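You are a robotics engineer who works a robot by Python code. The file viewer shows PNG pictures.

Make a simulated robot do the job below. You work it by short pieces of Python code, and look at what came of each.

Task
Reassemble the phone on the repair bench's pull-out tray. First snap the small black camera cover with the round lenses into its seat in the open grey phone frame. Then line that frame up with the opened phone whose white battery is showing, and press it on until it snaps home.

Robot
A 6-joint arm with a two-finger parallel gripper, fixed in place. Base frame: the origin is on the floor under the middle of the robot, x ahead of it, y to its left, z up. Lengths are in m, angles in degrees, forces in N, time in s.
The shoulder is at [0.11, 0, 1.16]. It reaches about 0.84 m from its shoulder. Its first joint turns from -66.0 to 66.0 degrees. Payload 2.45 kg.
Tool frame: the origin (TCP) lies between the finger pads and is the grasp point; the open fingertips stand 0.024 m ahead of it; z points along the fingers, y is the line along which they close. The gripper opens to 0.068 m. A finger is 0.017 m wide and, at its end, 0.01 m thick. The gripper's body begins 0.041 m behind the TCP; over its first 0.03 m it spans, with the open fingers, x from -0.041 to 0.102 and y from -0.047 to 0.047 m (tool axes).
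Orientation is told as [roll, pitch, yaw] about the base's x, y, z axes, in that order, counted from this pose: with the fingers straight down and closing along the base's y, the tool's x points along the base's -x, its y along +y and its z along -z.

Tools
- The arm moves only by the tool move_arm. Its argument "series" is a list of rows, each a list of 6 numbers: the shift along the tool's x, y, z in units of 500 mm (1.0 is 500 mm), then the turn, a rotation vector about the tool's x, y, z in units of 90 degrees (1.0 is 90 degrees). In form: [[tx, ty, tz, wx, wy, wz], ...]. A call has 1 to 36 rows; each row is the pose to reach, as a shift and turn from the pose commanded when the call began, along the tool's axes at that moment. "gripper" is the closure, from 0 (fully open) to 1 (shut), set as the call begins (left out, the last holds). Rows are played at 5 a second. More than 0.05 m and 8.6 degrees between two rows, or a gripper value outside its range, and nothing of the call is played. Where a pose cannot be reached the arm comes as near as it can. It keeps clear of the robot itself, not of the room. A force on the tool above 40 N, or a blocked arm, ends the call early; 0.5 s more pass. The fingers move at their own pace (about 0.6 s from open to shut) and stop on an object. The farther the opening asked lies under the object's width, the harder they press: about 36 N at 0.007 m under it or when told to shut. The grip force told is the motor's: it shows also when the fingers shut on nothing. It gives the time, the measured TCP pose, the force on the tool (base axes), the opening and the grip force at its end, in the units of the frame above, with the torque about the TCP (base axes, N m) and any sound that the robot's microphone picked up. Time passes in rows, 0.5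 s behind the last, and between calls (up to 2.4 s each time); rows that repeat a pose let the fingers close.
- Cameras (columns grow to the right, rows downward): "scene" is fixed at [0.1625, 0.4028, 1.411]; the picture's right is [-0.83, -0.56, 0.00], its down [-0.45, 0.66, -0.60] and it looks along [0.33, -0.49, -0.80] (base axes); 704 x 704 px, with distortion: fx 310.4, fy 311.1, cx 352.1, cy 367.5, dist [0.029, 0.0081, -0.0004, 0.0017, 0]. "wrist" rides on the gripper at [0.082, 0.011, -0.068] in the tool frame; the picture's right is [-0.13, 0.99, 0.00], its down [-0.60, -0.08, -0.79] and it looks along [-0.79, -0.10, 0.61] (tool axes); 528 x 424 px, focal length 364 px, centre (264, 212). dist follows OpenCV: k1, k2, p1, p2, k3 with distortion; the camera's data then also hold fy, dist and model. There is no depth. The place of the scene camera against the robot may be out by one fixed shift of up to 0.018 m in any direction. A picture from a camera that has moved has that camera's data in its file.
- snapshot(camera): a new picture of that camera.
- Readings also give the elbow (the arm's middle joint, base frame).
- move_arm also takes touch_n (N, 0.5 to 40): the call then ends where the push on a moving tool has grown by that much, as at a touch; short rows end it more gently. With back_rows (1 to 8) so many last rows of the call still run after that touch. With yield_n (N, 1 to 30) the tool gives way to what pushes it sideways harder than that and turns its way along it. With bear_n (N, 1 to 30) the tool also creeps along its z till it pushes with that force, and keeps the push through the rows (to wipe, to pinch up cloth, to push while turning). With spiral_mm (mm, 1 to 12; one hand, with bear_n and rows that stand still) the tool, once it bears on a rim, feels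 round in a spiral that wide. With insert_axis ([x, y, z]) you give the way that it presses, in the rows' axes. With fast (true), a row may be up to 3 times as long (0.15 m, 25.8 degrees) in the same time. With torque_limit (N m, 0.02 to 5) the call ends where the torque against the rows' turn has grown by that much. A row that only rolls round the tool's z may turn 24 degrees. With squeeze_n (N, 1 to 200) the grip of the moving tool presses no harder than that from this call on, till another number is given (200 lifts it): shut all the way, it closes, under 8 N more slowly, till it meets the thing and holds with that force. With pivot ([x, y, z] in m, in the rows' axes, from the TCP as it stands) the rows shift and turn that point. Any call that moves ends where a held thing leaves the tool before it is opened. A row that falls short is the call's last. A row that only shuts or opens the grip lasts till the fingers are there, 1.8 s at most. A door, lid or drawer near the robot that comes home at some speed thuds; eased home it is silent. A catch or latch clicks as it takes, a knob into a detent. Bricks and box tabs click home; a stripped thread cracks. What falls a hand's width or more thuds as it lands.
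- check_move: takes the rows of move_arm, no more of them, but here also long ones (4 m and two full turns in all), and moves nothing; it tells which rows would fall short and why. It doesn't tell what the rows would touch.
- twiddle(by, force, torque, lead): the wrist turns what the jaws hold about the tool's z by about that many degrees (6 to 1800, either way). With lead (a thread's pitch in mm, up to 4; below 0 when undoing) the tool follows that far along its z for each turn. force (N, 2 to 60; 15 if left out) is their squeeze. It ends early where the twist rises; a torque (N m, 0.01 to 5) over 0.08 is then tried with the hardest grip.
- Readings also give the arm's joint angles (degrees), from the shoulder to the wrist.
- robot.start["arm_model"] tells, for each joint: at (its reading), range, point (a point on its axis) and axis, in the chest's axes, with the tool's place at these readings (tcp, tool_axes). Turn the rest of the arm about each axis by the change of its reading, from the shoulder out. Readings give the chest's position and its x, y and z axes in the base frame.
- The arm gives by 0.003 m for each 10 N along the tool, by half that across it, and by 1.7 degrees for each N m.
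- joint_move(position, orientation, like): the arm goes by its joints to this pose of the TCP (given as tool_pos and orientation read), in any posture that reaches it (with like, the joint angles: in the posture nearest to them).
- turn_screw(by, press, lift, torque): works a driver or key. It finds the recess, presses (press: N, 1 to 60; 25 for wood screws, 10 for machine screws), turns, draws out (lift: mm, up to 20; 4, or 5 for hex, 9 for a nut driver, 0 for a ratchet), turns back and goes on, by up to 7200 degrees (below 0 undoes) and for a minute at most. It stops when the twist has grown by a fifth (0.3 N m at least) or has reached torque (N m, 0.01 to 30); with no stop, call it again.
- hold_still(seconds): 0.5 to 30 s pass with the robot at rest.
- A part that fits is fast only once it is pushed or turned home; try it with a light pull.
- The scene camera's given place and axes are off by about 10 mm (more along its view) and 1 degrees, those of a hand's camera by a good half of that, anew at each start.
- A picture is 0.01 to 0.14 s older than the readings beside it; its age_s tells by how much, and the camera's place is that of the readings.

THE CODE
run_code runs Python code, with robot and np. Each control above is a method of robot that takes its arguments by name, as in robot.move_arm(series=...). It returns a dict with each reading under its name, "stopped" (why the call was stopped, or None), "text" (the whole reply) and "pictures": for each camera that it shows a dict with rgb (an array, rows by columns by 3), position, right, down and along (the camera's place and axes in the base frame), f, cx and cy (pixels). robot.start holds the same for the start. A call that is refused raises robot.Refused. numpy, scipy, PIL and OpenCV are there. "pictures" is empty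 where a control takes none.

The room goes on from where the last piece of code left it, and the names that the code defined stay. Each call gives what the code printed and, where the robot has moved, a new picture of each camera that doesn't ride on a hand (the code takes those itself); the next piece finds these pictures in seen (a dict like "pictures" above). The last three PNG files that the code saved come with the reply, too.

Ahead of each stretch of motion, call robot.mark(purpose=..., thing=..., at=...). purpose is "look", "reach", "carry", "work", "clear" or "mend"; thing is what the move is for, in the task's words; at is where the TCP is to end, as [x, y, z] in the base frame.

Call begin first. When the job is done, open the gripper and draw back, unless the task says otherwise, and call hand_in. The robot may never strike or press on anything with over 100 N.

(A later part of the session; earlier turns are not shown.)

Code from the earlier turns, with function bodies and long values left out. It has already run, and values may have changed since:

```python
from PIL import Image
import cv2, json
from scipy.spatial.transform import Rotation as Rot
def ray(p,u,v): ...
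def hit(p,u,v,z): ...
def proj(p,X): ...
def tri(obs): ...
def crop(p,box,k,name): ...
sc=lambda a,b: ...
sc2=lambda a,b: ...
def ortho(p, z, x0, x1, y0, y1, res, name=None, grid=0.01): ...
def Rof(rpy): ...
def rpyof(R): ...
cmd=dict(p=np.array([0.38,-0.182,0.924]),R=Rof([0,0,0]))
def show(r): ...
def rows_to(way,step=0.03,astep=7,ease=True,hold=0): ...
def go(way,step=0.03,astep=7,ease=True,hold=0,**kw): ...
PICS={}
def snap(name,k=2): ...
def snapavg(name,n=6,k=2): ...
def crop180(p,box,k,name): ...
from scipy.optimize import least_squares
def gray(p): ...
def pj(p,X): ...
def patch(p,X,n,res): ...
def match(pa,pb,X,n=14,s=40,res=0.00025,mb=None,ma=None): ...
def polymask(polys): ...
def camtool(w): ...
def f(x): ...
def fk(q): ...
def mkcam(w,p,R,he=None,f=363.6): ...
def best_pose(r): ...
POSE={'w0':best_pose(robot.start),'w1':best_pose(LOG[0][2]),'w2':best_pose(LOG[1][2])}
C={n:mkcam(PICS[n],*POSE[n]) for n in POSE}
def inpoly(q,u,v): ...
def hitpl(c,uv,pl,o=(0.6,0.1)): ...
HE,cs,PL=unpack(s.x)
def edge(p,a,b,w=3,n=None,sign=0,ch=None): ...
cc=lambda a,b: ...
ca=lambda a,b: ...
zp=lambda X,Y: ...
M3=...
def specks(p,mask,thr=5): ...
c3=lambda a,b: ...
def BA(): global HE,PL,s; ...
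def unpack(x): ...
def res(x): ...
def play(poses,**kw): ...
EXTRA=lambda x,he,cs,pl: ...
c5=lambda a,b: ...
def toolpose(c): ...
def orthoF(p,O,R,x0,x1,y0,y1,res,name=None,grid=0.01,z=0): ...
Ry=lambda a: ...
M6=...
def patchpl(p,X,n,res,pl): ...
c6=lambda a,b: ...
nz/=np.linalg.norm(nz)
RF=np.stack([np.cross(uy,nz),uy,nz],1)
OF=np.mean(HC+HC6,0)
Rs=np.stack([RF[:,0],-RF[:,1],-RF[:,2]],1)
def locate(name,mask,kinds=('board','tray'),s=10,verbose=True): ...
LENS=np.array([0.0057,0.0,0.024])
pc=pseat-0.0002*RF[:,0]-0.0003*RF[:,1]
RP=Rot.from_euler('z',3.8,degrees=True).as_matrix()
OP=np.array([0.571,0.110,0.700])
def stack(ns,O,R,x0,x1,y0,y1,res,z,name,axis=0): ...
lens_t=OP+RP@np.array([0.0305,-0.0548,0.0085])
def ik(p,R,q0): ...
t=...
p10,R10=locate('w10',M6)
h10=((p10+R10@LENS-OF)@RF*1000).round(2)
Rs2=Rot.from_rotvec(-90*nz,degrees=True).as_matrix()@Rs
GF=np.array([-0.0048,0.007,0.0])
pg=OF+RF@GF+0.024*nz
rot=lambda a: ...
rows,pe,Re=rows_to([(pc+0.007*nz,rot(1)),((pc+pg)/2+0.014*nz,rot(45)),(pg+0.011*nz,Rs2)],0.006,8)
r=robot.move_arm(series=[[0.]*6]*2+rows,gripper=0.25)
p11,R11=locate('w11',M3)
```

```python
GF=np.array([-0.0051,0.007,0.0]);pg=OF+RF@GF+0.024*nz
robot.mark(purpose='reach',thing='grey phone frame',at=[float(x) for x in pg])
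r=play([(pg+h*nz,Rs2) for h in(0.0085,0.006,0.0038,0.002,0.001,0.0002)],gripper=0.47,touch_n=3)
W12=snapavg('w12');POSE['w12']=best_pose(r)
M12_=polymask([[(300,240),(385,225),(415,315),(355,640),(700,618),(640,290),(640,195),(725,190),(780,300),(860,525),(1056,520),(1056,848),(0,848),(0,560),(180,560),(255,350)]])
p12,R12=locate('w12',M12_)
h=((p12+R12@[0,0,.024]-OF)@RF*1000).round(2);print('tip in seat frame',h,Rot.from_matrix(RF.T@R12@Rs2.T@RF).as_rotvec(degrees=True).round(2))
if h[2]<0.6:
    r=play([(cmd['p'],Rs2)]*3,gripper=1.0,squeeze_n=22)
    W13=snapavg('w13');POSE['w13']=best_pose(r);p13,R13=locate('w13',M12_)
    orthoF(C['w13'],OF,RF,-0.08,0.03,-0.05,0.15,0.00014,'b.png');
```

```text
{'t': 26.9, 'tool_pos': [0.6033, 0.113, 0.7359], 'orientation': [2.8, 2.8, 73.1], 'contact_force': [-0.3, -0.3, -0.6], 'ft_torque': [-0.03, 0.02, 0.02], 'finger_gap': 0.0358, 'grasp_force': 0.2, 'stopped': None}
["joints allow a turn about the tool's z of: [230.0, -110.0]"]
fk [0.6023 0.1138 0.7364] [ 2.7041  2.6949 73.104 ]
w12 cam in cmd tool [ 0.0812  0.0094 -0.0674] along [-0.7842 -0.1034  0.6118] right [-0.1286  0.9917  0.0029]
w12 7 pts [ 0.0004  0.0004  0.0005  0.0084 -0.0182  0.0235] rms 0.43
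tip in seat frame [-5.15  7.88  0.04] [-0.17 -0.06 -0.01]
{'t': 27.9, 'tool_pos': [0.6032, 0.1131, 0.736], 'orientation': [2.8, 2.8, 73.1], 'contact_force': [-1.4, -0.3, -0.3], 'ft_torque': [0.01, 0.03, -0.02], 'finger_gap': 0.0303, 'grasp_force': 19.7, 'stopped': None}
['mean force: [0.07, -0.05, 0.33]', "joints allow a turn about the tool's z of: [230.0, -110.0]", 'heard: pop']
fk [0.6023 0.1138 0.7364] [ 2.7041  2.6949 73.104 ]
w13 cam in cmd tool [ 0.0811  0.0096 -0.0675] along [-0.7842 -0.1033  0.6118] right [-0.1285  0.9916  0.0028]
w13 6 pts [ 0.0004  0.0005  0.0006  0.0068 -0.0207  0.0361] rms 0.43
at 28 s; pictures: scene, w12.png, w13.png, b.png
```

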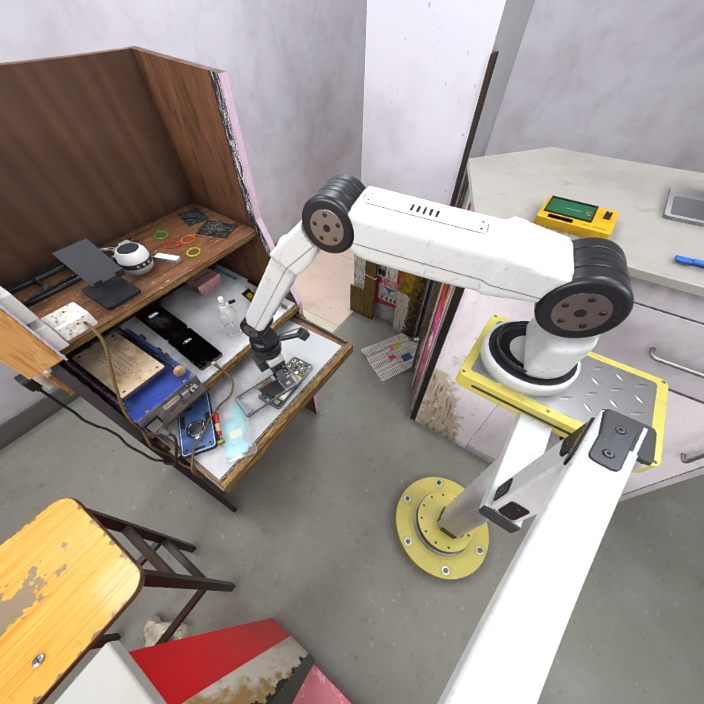

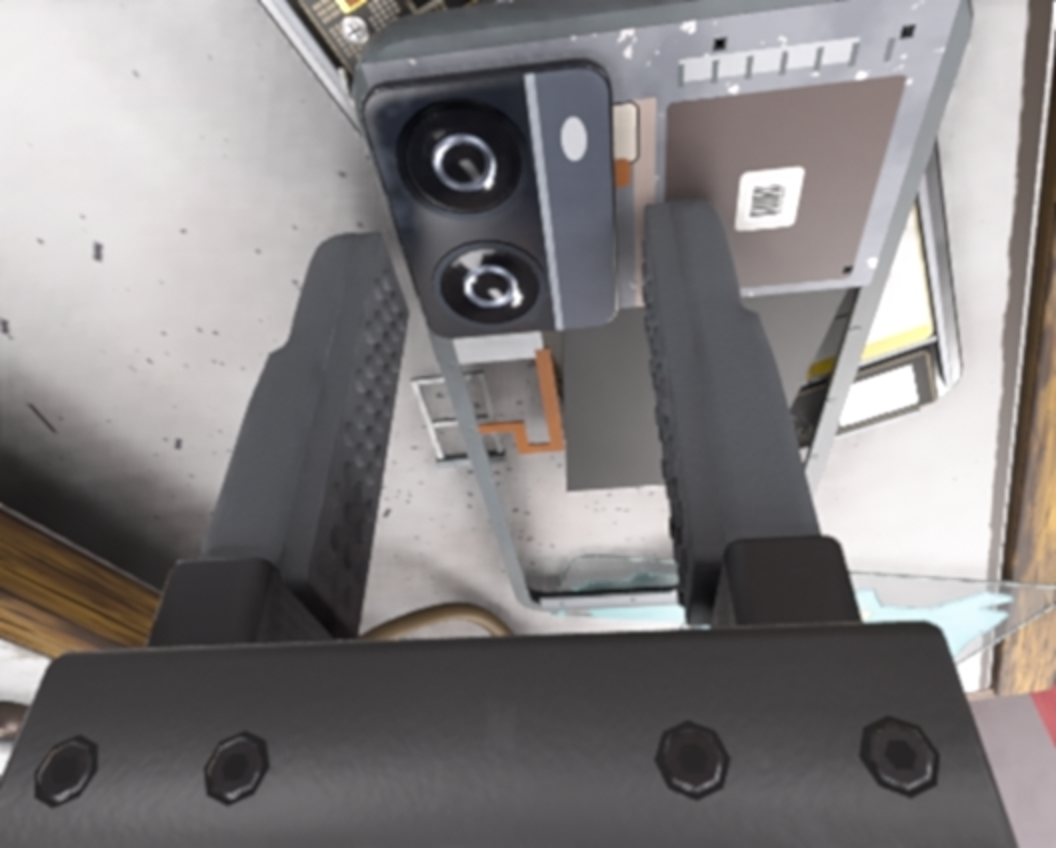

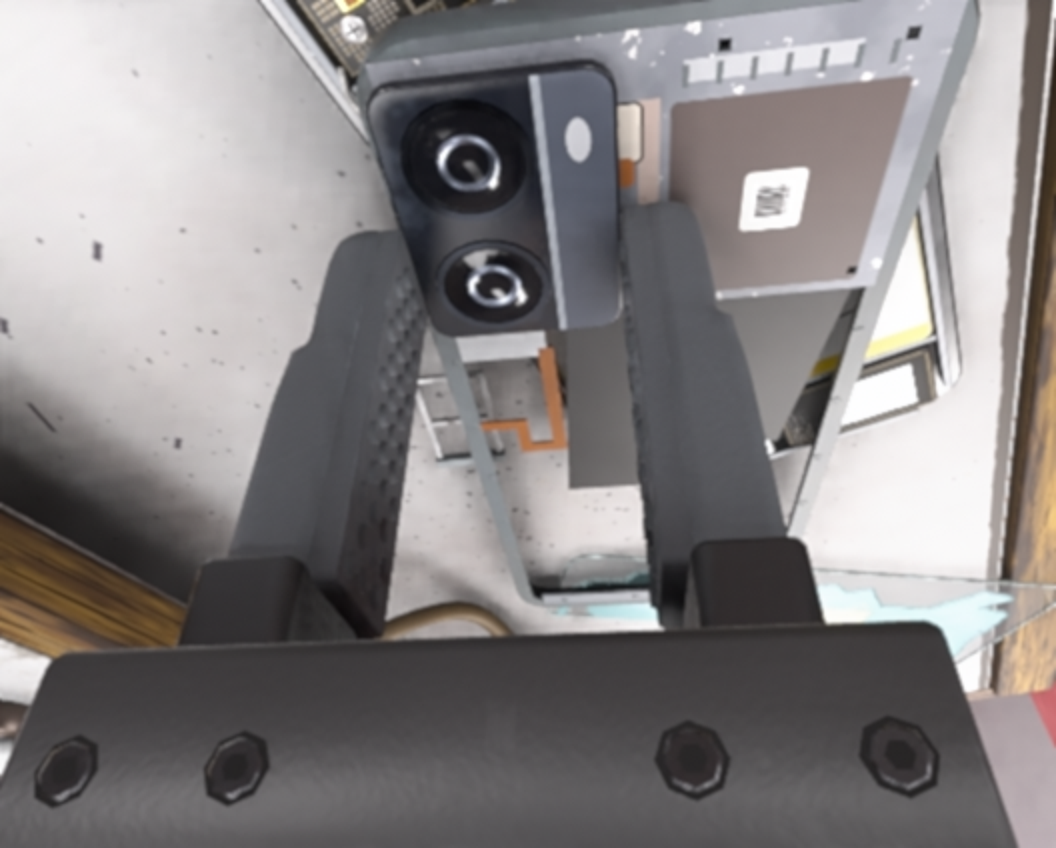

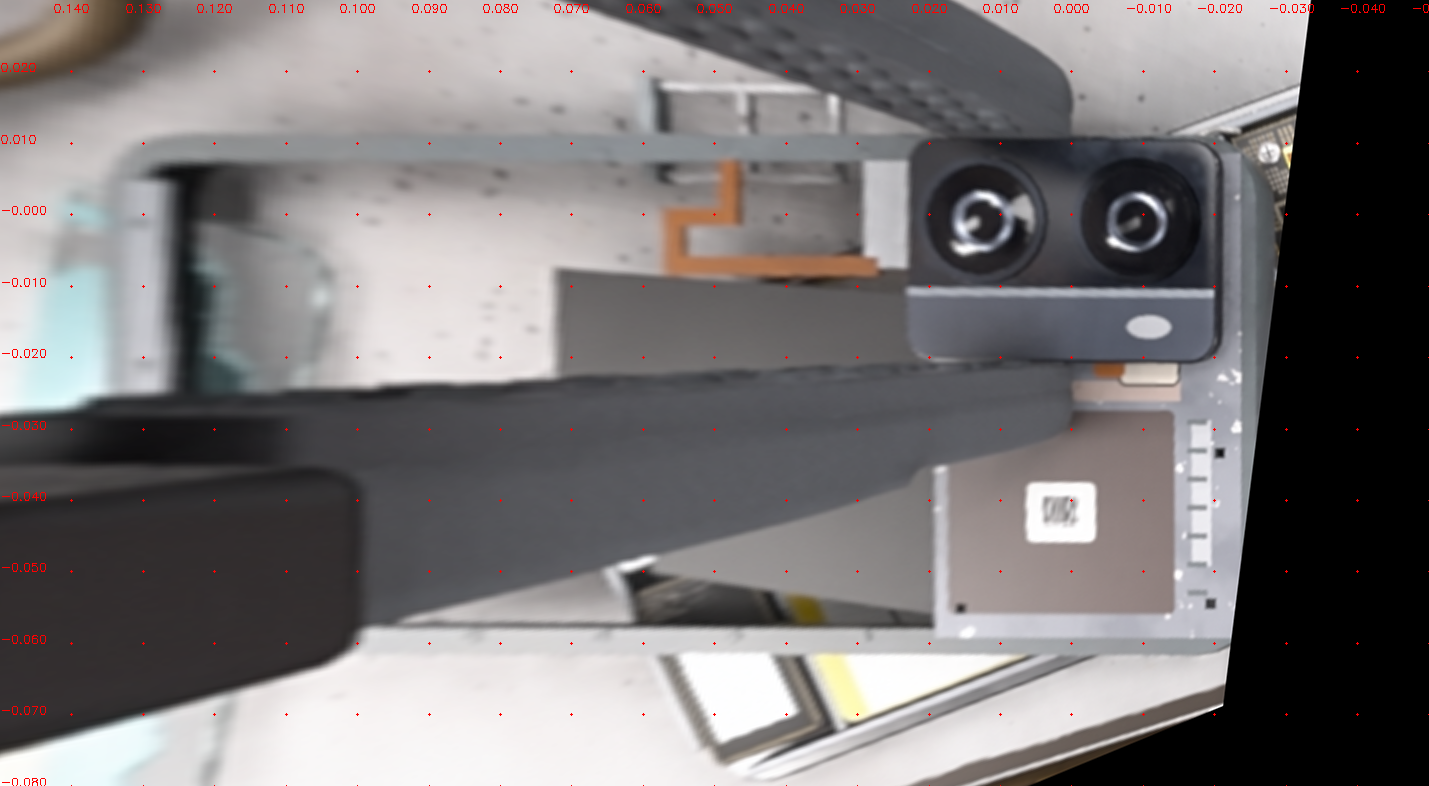

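```python
C['w13']=dict(C['w12'],rgb=W13['rgb'],g=gray(W13))
for nm,f_ in dict(flash=(-.0155,-.012,.0016),line_top=(-.0105,-.0205,.0016),line_bot=(-.0105,.021,.0016),lens1=(0,-.0105,.003),lens2=(0,.0105,.003),qr=(-.041,.001,0),screw=(-.033,-.0205,0),screw2=(-.055,.0155,0),flex=(0,.05,0),sheet=(-.007,.072,0),corner=(.006,.128,0)).items():
    X=OF+RF@np.array(f_);m=match(C['w12'],C['w13'],X,s=8,n=14)
    if m:
        Y=hitpl(C['w13'],m[0],np.array(PL['plate'])+[f_[2],0,0])[0];print(nm,((Y-X)@RF*1000).round(2),round(float(m[1]),2))
a=np.concatenate([W12['rgb'][10:200,165:345],W13['rgb'][10:200,165:345]],1)
Image.fromarray(cv2.resize(a,None,fx=4.4,fy=4.4,interpolation=cv2.INTER_CUBIC)).save('a.png')
```

```text
flash [-0.54  0.15 -0.  ] 1.0
line_top [-0.52  0.17 -0.  ] 0.99
line_bot [-0.59 -0.05 -0.  ] 0.98
lens1 [-0.51  0.13 -0.01] 0.99
lens2 [-0.56 -0.01 -0.01] 0.98
qr [-0.66  0.08 -0.  ] 0.95
screw [-0.58  0.14 -0.  ] 0.99
screw2 [-0.64  0.14 -0.  ] 0.99
flex [-0.56 -0.52  0.  ] 0.96
sheet [-0.59 -0.94  0.  ] 1.0
at 28 s; pictures: a.png
```

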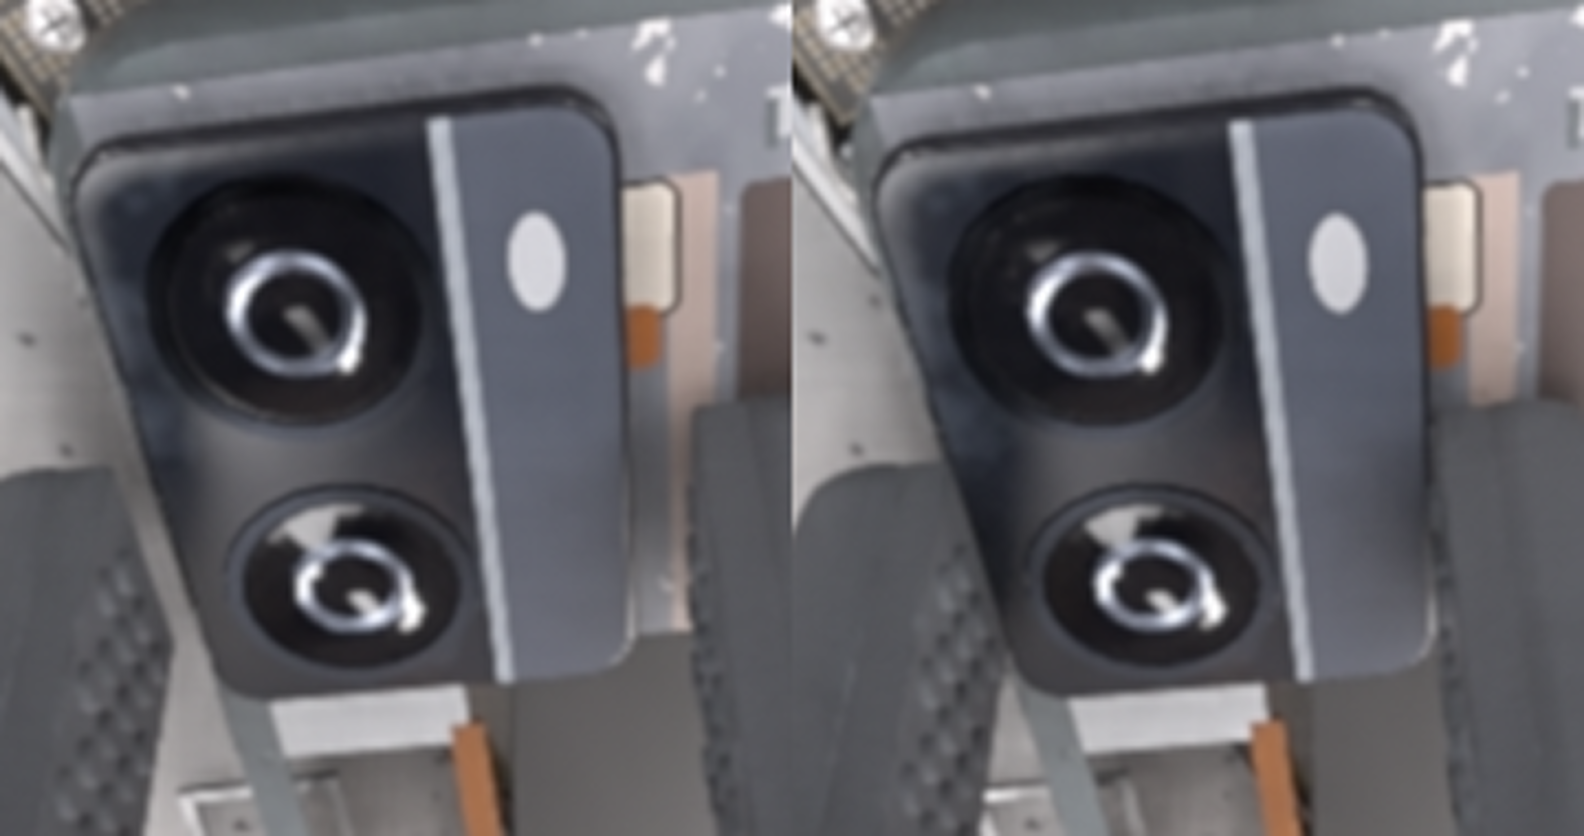

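```python
robot.mark(purpose='mend',thing='camera cover',at=[float(x) for x in pg+0.007*nz])
r=go([(pg+0.007*nz,Rs2)],step=0.0025)
W14=snapavg('w14');POSE['w14']=best_pose(r);p14,R14=locate('w14',M12_)
print('tip in seat frame',((p14+R14@[0,0,.024]-OF)@RF*1000).round(2),Rot.from_matrix(RF.T@R14@Rs2.T@RF).as_rotvec(degrees=True).round(2))
Image.fromarray(cv2.resize(np.stack([gray(W13),gray(W14),gray(W14)],-1).astype(np.uint8)[:330],None,fx=2.5,fy=2.5,interpolation=cv2.INTER_CUBIC)).save('a.png')
```

```text
{'t': 29.1, 'tool_pos': [0.6016, 0.1137, 0.7434], 'orientation': [2.8, 2.8, 73.1], 'contact_force': [0.0, 0.6, 0.4], 'ft_torque': [0.0, -0.05, -0.01], 'finger_gap': 0.0303, 'grasp_force': 19.5, 'stopped': None}
["joints allow a turn about the tool's z of: [230.0, -110.0]"]
w14 cam in cmd tool [ 0.0816  0.0108 -0.0675] along [-0.7855 -0.1037  0.6101] right [-0.1293  0.9916  0.0021]
w14 8 pts [ 0.0008  0.0001  0.0005  0.0055 -0.0215  0.0237] rms 0.46
tip in seat frame [-6.06  7.83  6.65] [-0.2  -0.03 -0.01]
at 29 s; pictures: scene, w14.png, a.png
```

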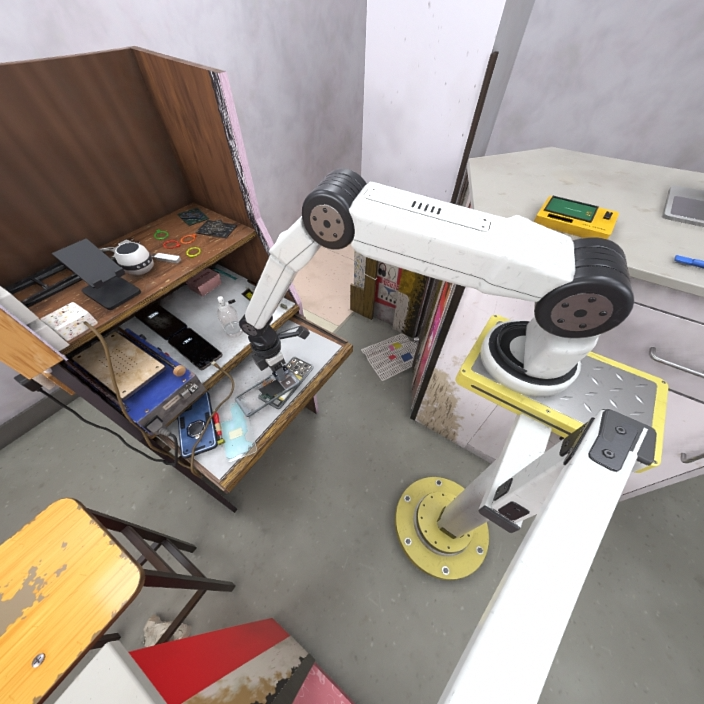

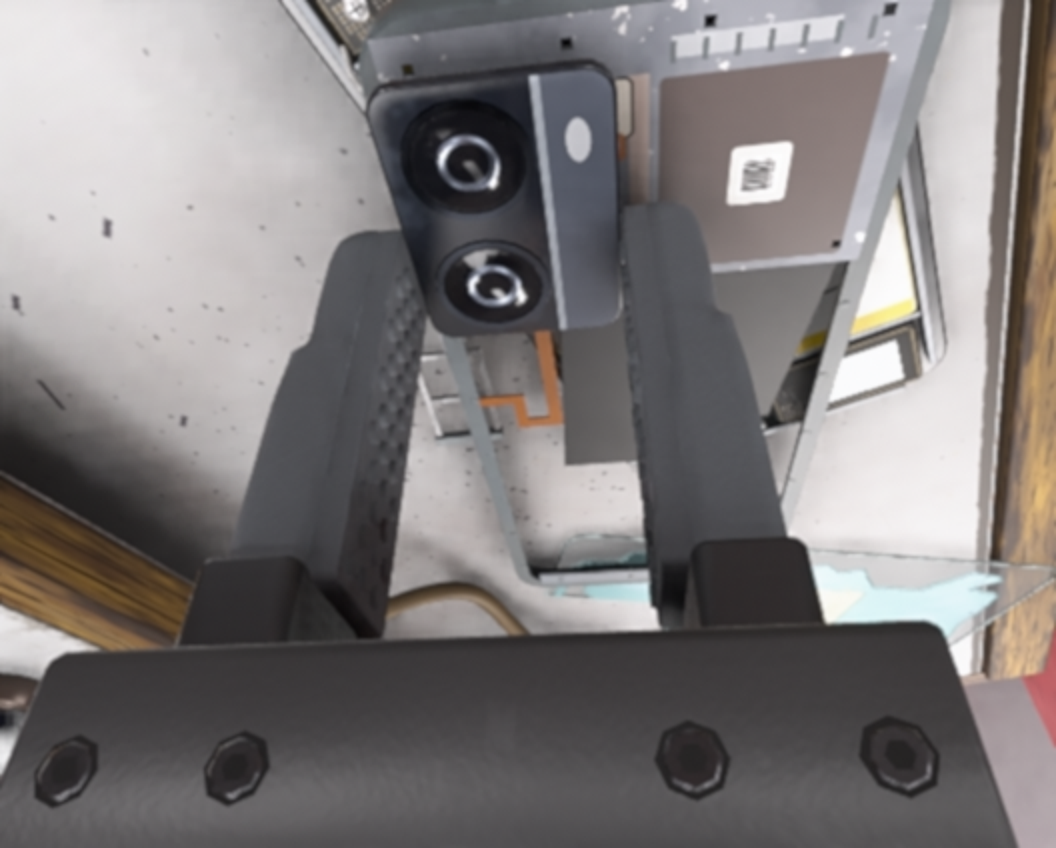

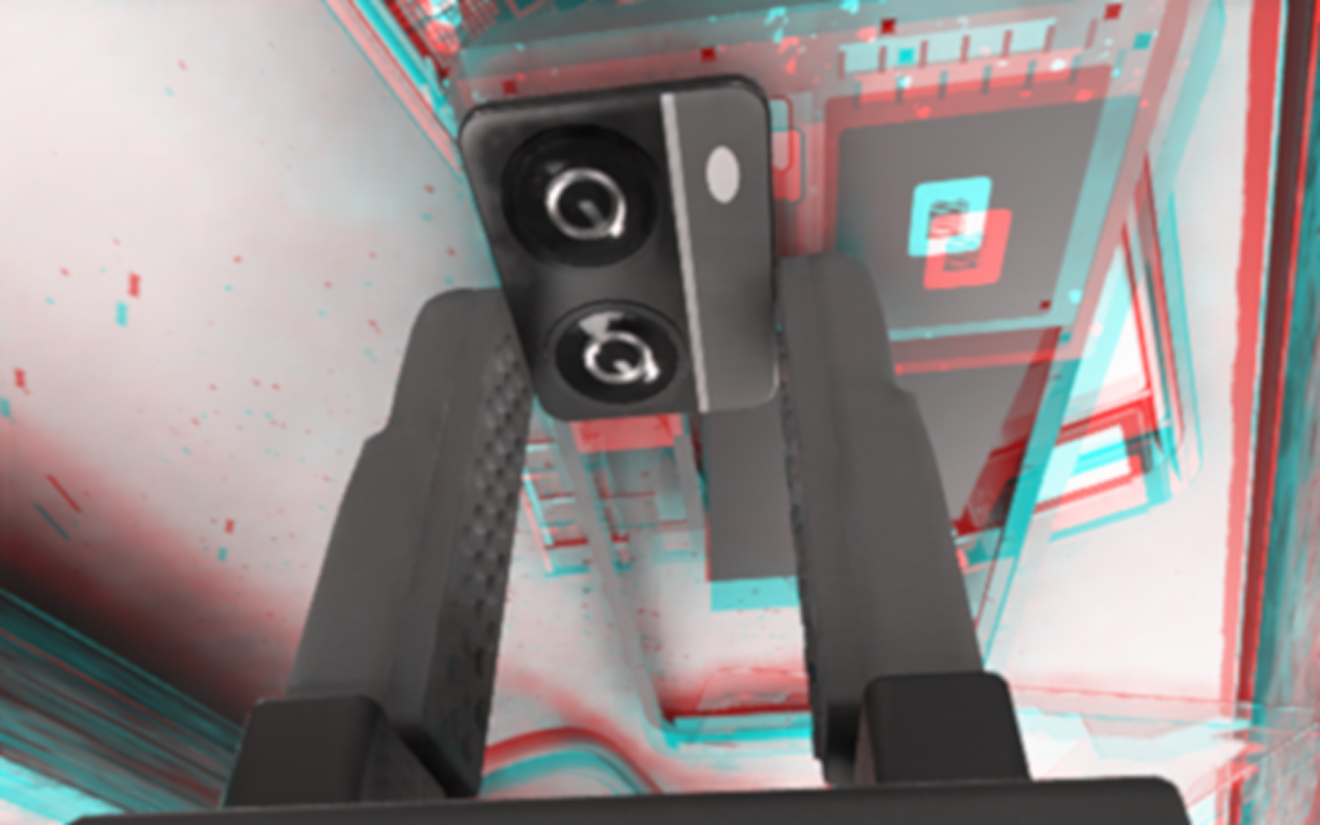

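```python
M13=polymask([[(325,240),(398,225),(360,90),(610,52),(628,195),(698,195),(745,305),(812,535),(830,615),(1056,615),(1056,848),(0,848),(0,640),(170,640),(200,555),(285,345)]])
M13=M13|(1-polymask([[(440,345),(622,338),(645,615),(395,625)]]))
PLATE13=[(365,45),(960,0),(865,295),(720,300),(700,195),(628,195),(615,55)]
f13=[q for q in cv2.goodFeaturesToTrack(gray(W13),300,0.003,6,mask=M13)[:,0] if inpoly(PLATE13,*q)]+[np.array([284,243.5]),np.array([260,216.]),np.array([280,222.])]
def relpose(ref,name,feats,pl,ma,mb,s=10,n=9,res=0.0002,guess=None):
    g=guess or POSE[name];c0=mkcam(PICS[name],*g);XS=[];US=[]
    for q in feats:
        X=hitpl(C[ref],np.array(q,float),pl)[0];m=match(C[ref],c0,X,s=s,n=n,res=res,ma=ma,mb=mb)
        if m and m[1]>0.9:XS.append(X);US.append(m[0])
    XS=np.array(XS);US=np.array(US)
    mk=lambda d:mkcam(PICS[name],g[0]+d[:3],Rot.from_rotvec(d[3:],degrees=True).as_matrix()@g[1])
    f=lambda d:np.r_[(pj(mk(d),XS)-US).ravel()/.15,d/[.002,.002,.002,.5,.5,.5]]
    q=least_squares(f,np.zeros(6),loss='soft_l1',x_scale='jac');print(name,len(XS),'pts rms',(q.fun[:-6].std()*.15).round(2))
    return mk(q.x)
p13,R13=toolpose(C['w13'])
for n,mk_ in(('w14',M13),('w12',M12_),('w11',M3)):
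    p_,R_=toolpose(relpose('w13',n,f13,PL['plate'],M13,mk_))
    print(n,((p_+R_@[0,0,.024]-p13-R13@[0,0,.024])@RF*1000).round(2),Rot.from_matrix(RF.T@R_@R13.T@RF).as_rotvec(degrees=True).round(2),'| fk',((POSE[n][0]-POSE['w13'][0])@RF*1000).round(2),Rot.from_matrix(RF.T@POSE[n][1]@POSE['w13'][1].T@RF).as_rotvec(degrees=True).round(2))
```

```text
w14 35 pts rms 0.08
w14 [-0.77 -0.08  6.4 ] [-0.05 -0.01  0.  ] | fk [-1.41  0.1   6.63] [-0.03  0.04 -0.  ]
w12 43 pts rms 0.13
w12 [-0.53 -0.03 -0.05] [-0.47  0.43  0.03] | fk [ 0.03 -0.02 -0.02] [0. 0. 0.]
w11 30 pts rms 0.17
w11 [-0.23 -1.06 10.78] [0.13 0.15 0.17] | fk [ 0.68 -0.54 10.99] [0.32 0.24 0.01]
at 29 s; pictures: none, as the robot has not moved
```

```python
robot.mark(purpose='mend',thing='camera cover',at=[float(x) for x in pg])
r=play([(pg+0.0003*RF[:,1]+h*nz,Rs2) for h in [0.005,0.0032]+list(np.arange(0.002,-0.0045,-0.0006))],touch_n=4)
W15=snapavg('w15');POSE['w15']=best_pose(r)
C['w15']=relpose('w13','w15',f13,PL['plate'],M13,M13);p_,R_=toolpose(C['w15'])
print(((p_+R_@[0,0,.024]-p13-R13@[0,0,.024])@RF*1000).round(2),Rot.from_matrix(RF.T@R_@R13.T@RF).as_rotvec(degrees=True).round(2))
Image.fromarray(cv2.resize(np.stack([gray(W13),gray(W15),gray(W15)],-1).astype(np.uint8)[:330],None,fx=2.5,fy=2.5,interpolation=cv2.INTER_CUBIC)).save('a.png')
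```

```text
{'t': 31.8, 'tool_pos': [0.6029, 0.1134, 0.7368], 'orientation': [2.8, 2.8, 73.1], 'contact_force': [0.4, 0.2, 0.3], 'ft_torque': [-0.01, 0.0, 0.02], 'finger_gap': 0.0303, 'grasp_force': 19.6, 'stopped': "stopped in row 11: the force on the tool changed by as much as was asked; the commanded pose now lies on the row's line, as far along as the tool got"}
["joints allow a turn about the tool's z of: [230.0, -110.0]", "stopped in row 11: the force on the tool changed by as much as was asked; the commanded pose now lies on the row's line, as far along as the tool got"]
fk [0.6038 0.1133 0.737 ] [ 2.6209  2.6422 73.0983]
w15 cam in cmd tool [ 0.0812  0.0089 -0.0663] along [-0.7855 -0.1029  0.6103] right [-0.1293  0.9916  0.0007]
w15 44 pts rms 0.15
[ 0.76 -0.57  0.01] [ 0.06 -0.05 -0.02]
at 32 s; pictures: scene, w15.png, a.png
```

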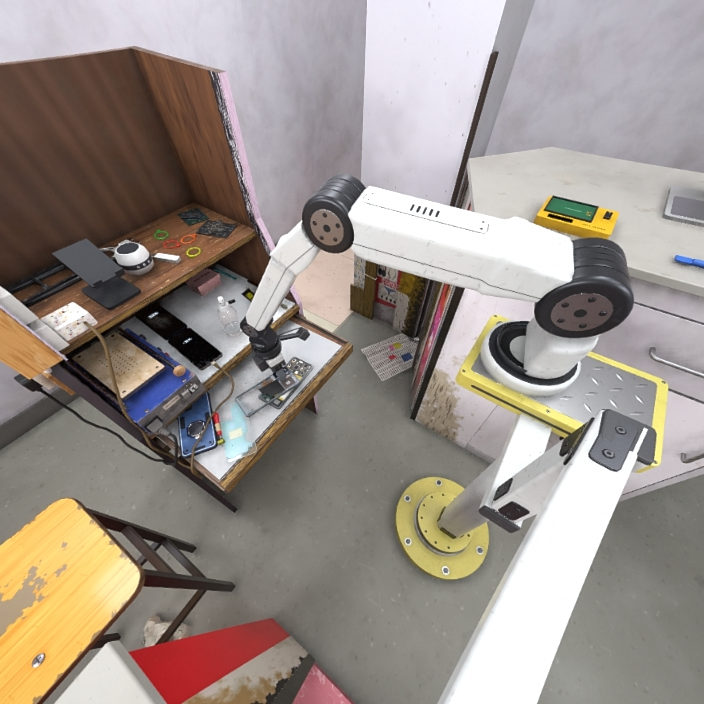

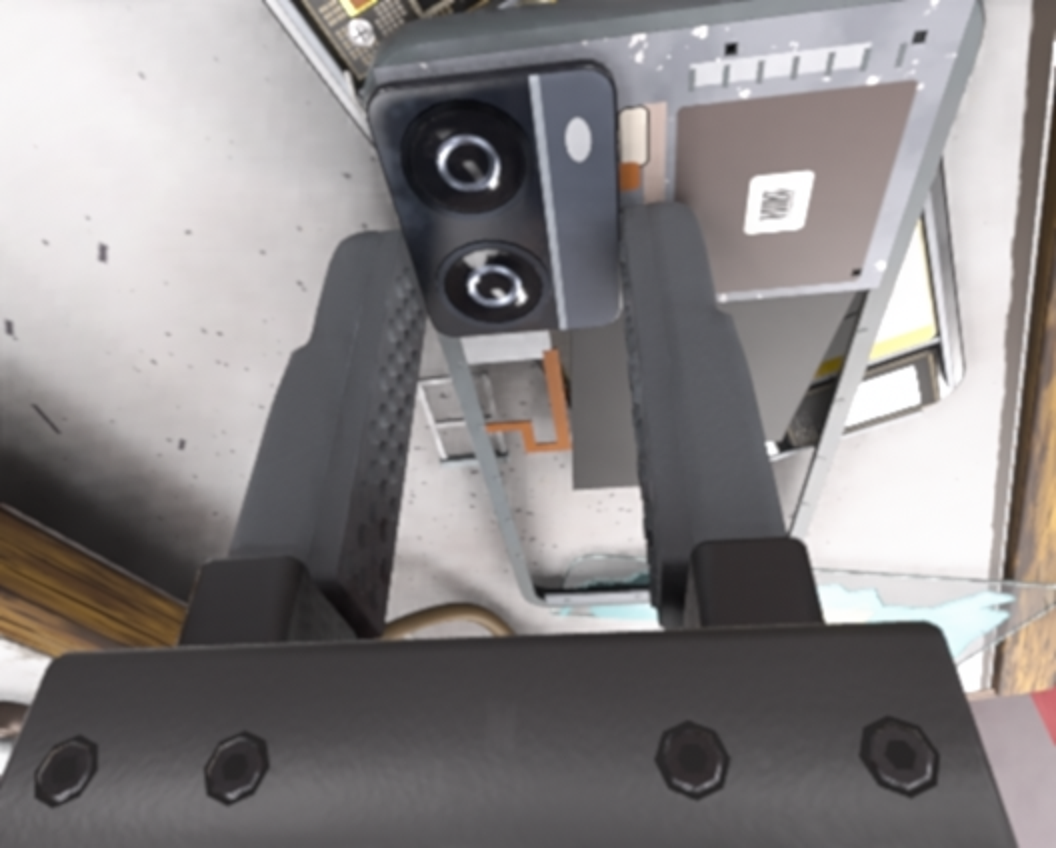

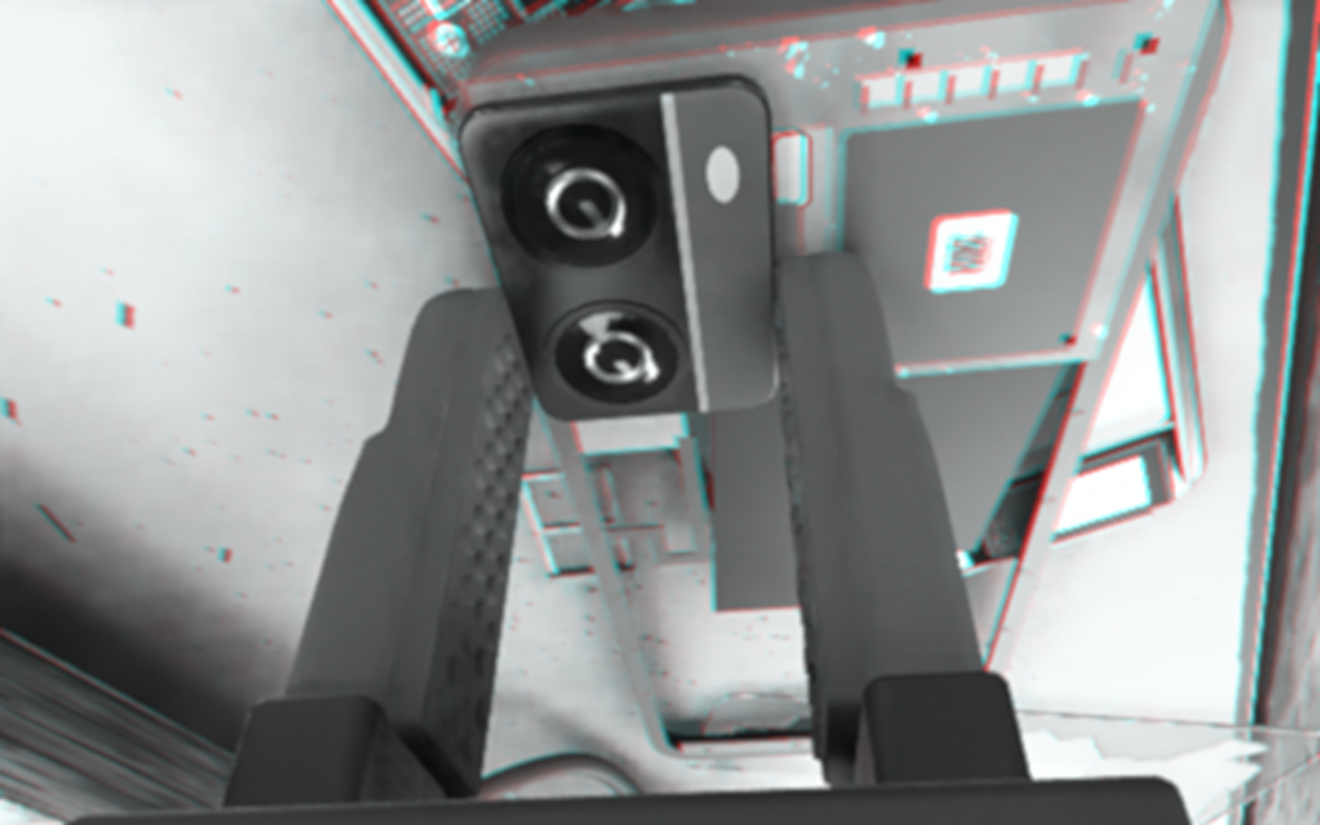

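```python
cmd['p']=pg+0.0003*RF[:,1]+0.0002*nz
pg2=pg-0.0011*RF[:,0]+0.0007*RF[:,1]
robot.mark(purpose='mend',thing='camera cover',at=[float(x) for x in pg2])
r=play([(cmd['p']+0.002*nz,Rs2)]+[(pg2+h*nz,Rs2) for h in [0.0035,0.003]+list(np.arange(0.002,-0.0075,-0.0006))],touch_n=10)
def rel(name):
    w=snapavg(name);POSE[name]=best_pose(r)
    C[name]=relpose('w13',name,f13,PL['plate'],M13,M13,s=14,guess=(p13,R13));p_,R_=toolpose(C[name])
    print(((p_+R_@[0,0,.024]-p13-R13@[0,0,.024])@RF*1000).round(2),Rot.from_matrix(RF.T@R_@R13.T@RF).as_rotvec(degrees=True).round(2))
    Image.fromarray(cv2.resize(np.stack([gray(W13),gray(w),gray(w)],-1).astype(np.uint8)[:330],None,fx=2.5,fy=2.5,interpolation=cv2.INTER_CUBIC)).save('a.png')
    return w
W16=rel('w16')
```

```text
{'t': 35.2, 'tool_pos': [0.6032, 0.1146, 0.7372], 'orientation': [2.8, 2.8, 73.1], 'contact_force': [-1.3, -0.3, 0.9], 'ft_torque': [0.01, -0.02, 0.03], 'finger_gap': 0.0303, 'grasp_force': 18.9, 'stopped': "stopped in row 15: the force on the tool changed by as much as was asked; the commanded pose now lies on the row's line, as far along as the tool got"}
["joints allow a turn about the tool's z of: [230.0, -110.0]", "stopped in row 15: the force on the tool changed by as much as was asked; the commanded pose now lies on the row's line, as far along as the tool got"]
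fk [0.6018 0.1146 0.7364] [ 2.7893  2.7474 73.2065]
w16 cam in cmd tool [ 0.0812  0.0092 -0.0678] along [-0.7854 -0.1026  0.6104] right [-0.1292  0.9917  0.0004]
w16 46 pts rms 0.16
[-0.55 -0.15 -0.09] [-0.05  0.02 -0.04]
at 35 s; pictures: scene, w16.png, a.png
```

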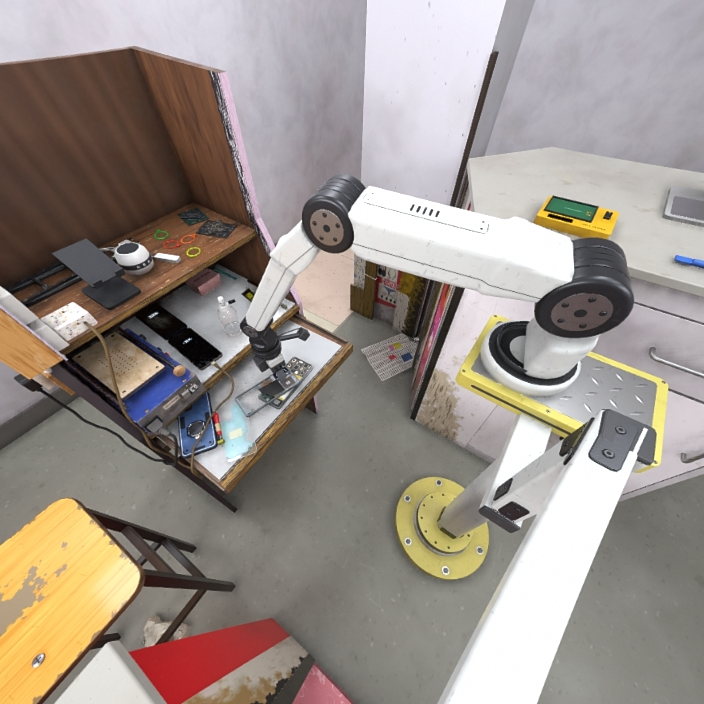

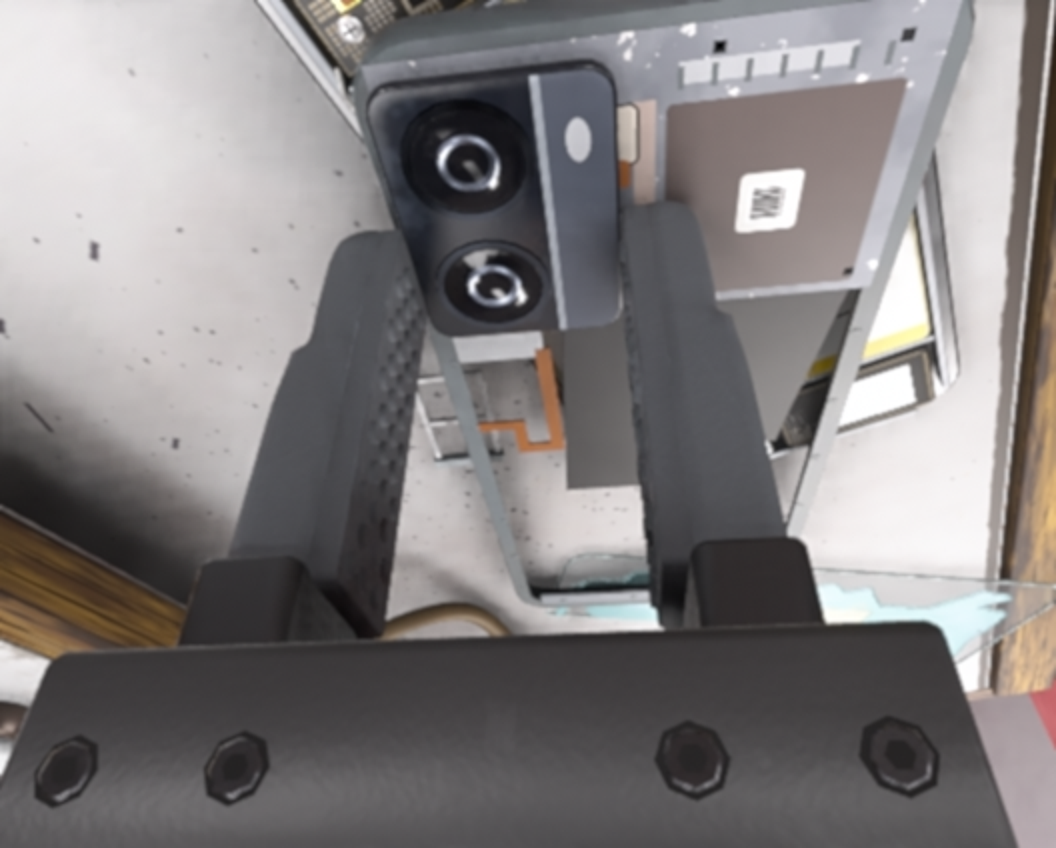

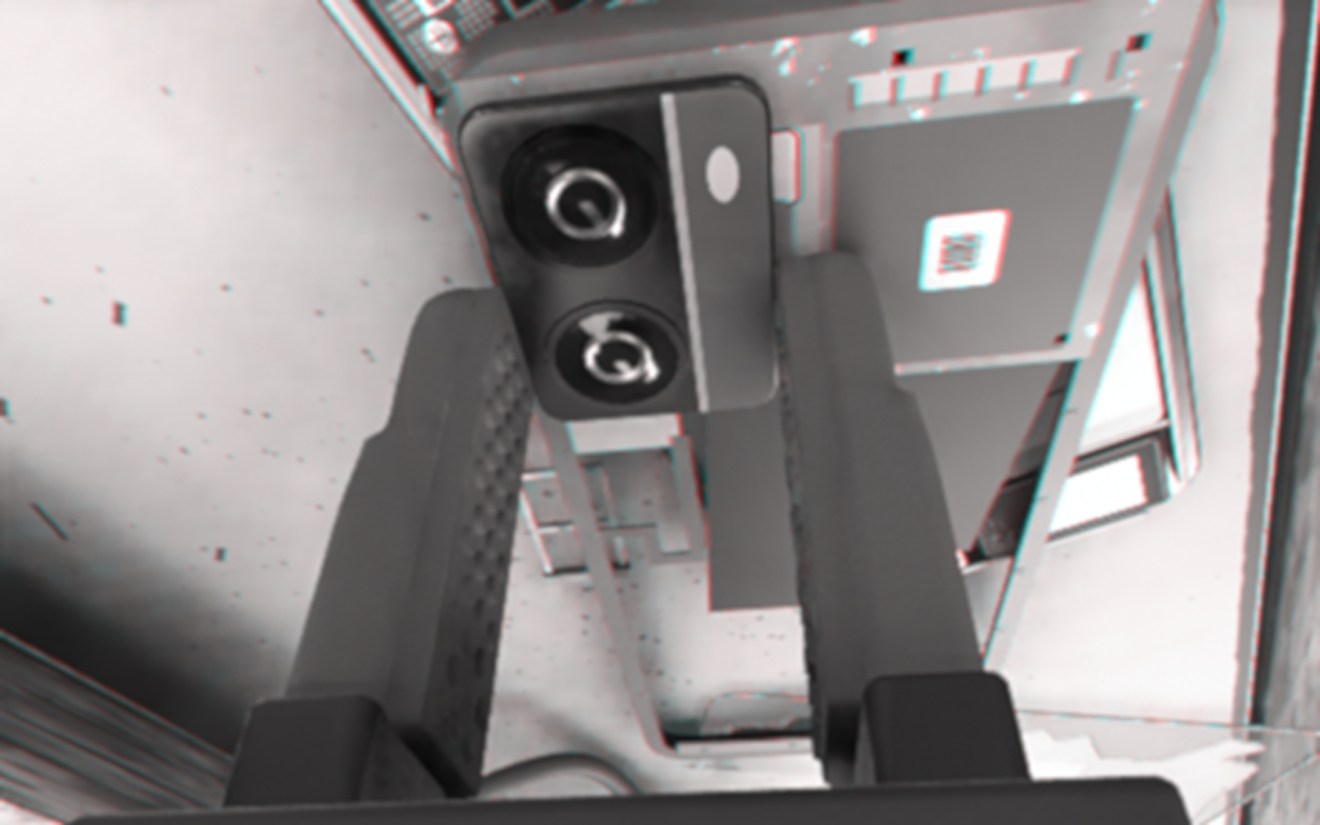

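```python
cmd['p']=pg2-0.0001*nz
robot.mark(purpose='mend',thing='camera cover',at=[float(x) for x in pg2+0.0006*nz])
r=play([(cmd['p'],Rs2)]*3+[(cmd['p']+0.0008*nz,Rs2)],gripper=0.50)
W17=rel('w17')
```

```text
{'t': 36.1, 'tool_pos': [0.603, 0.1146, 0.7371], 'orientation': [2.7, 2.6, 73.2], 'contact_force': [-0.1, 0.7, -0.1], 'ft_torque': [0.04, 0.01, -0.01], 'finger_gap': 0.0337, 'grasp_force': 0.0, 'stopped': None}
["joints allow a turn about the tool's z of: [230.0, -110.0]"]
fk [0.6018 0.1146 0.7364] [ 2.7893  2.7474 73.2065]
w17 cam in cmd tool [ 0.0807  0.0091 -0.0668] along [-0.7854 -0.1021  0.6106] right [-0.1288  0.9917  0.0001]
w17 44 pts rms 0.11
[-0.06 -0.42 -0.29] [-0.98  1.21  0.34]
at 36 s; pictures: scene, w17.png, a.png
```

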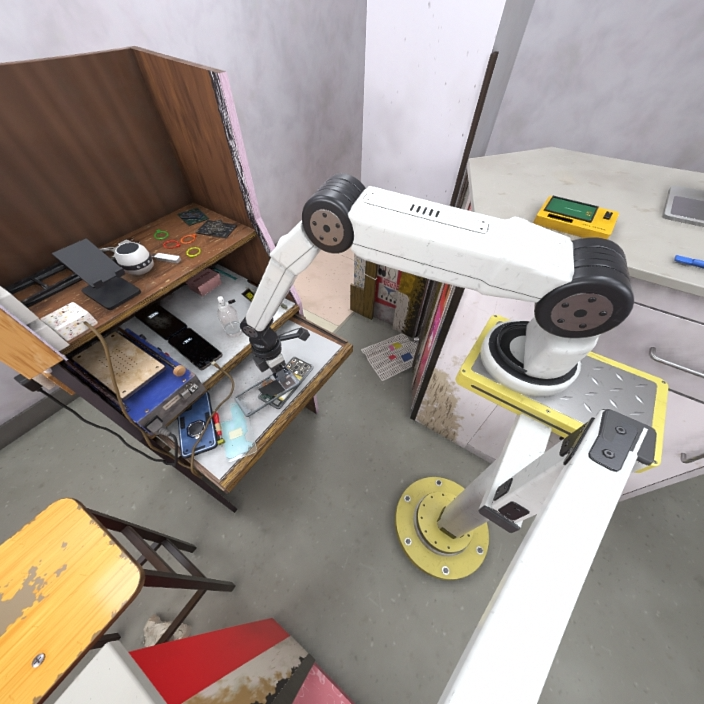

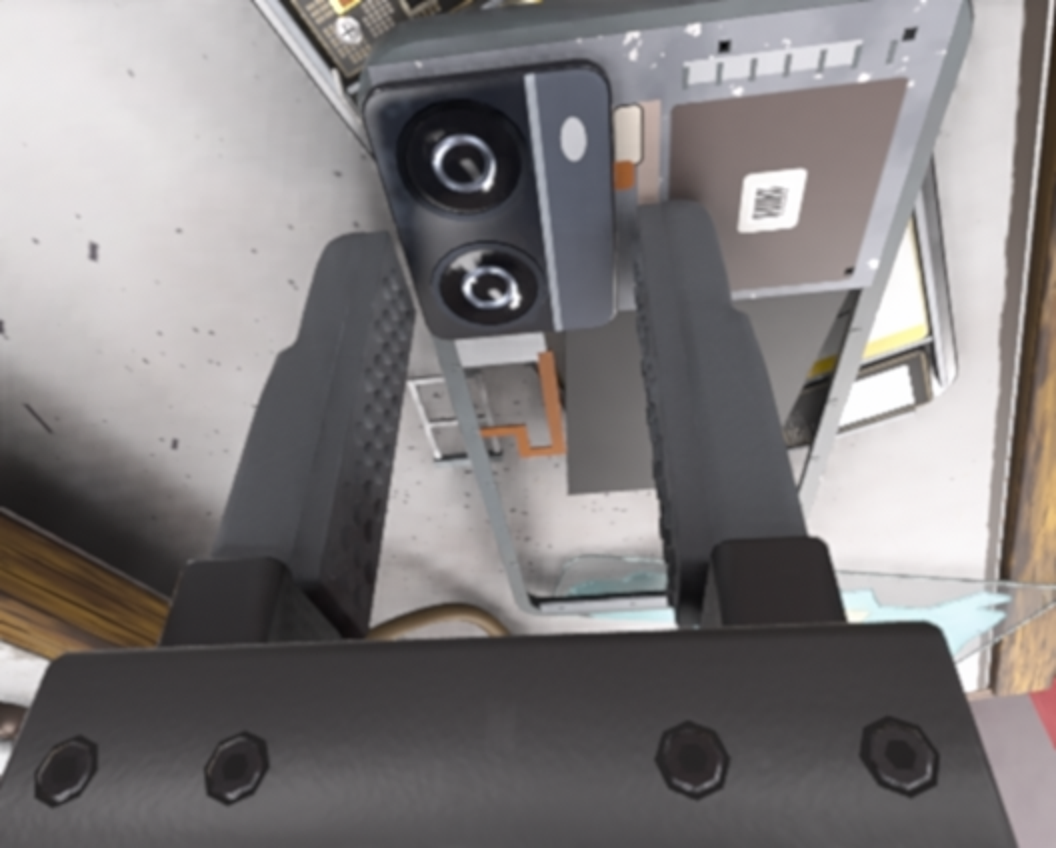

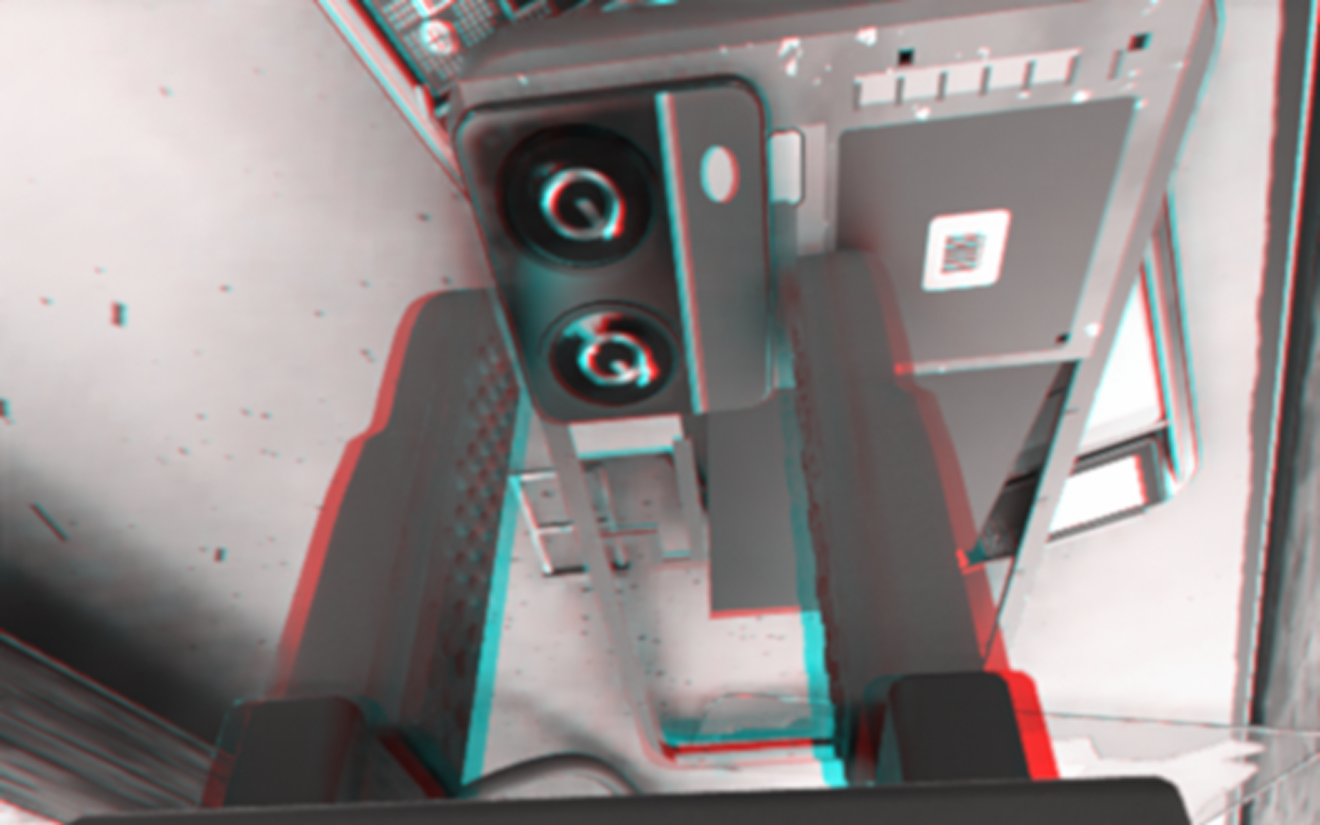

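```python
r=play([(pg2+0.0015*nz,Rs2)])
W18=rel('w18')
def coverpose(name):
    out=[]
    for nm,f_ in dict(flash=(-.0158,-.012,.0016),line_top=(-.011,-.0205,.0016),lens1=(0,-.0105,.003),lens2=(0,.0105,.003)).items():
        X=OF+RF@np.array(f_);m=match(C['w13'],C[name],X,s=12,n=14)
        if m:
            Y=hitpl(C[name],m[0],np.array(PL['plate'])+[f_[2],0,0])[0];print(nm,((Y-X)@RF*1000).round(2),round(float(m[1]),2))
coverpose('w18')
```

```text
{'t': 36.6, 'tool_pos': [0.6027, 0.1141, 0.7384], 'orientation': [2.6, 2.7, 73.2], 'contact_force': [0.4, 0.5, -0.9], 'ft_torque': [-0.04, -0.03, 0.02], 'finger_gap': 0.0337, 'grasp_force': 0.0, 'stopped': None}
["joints allow a turn about the tool's z of: [230.0, -110.0]"]
fk [0.6017 0.1146 0.7375] [ 2.7893  2.7474 73.2065]
w18 cam in cmd tool [ 0.0817  0.0096 -0.067 ] along [-0.7838 -0.1047  0.6121] right [-0.1303  0.9915  0.0027]
w18 46 pts rms 0.1
[ 0.04 -0.5   0.83] [-0.03  0.18  0.34]
flash [ 0.7  -0.42 -0.  ] 0.99
line_top [ 0.69 -0.37 -0.  ] 0.99
lens1 [ 0.66 -0.41 -0.01] 0.98
lens2 [ 0.67 -0.47 -0.01] 0.99
at 37 s; pictures: scene, w18.png, a.png
```

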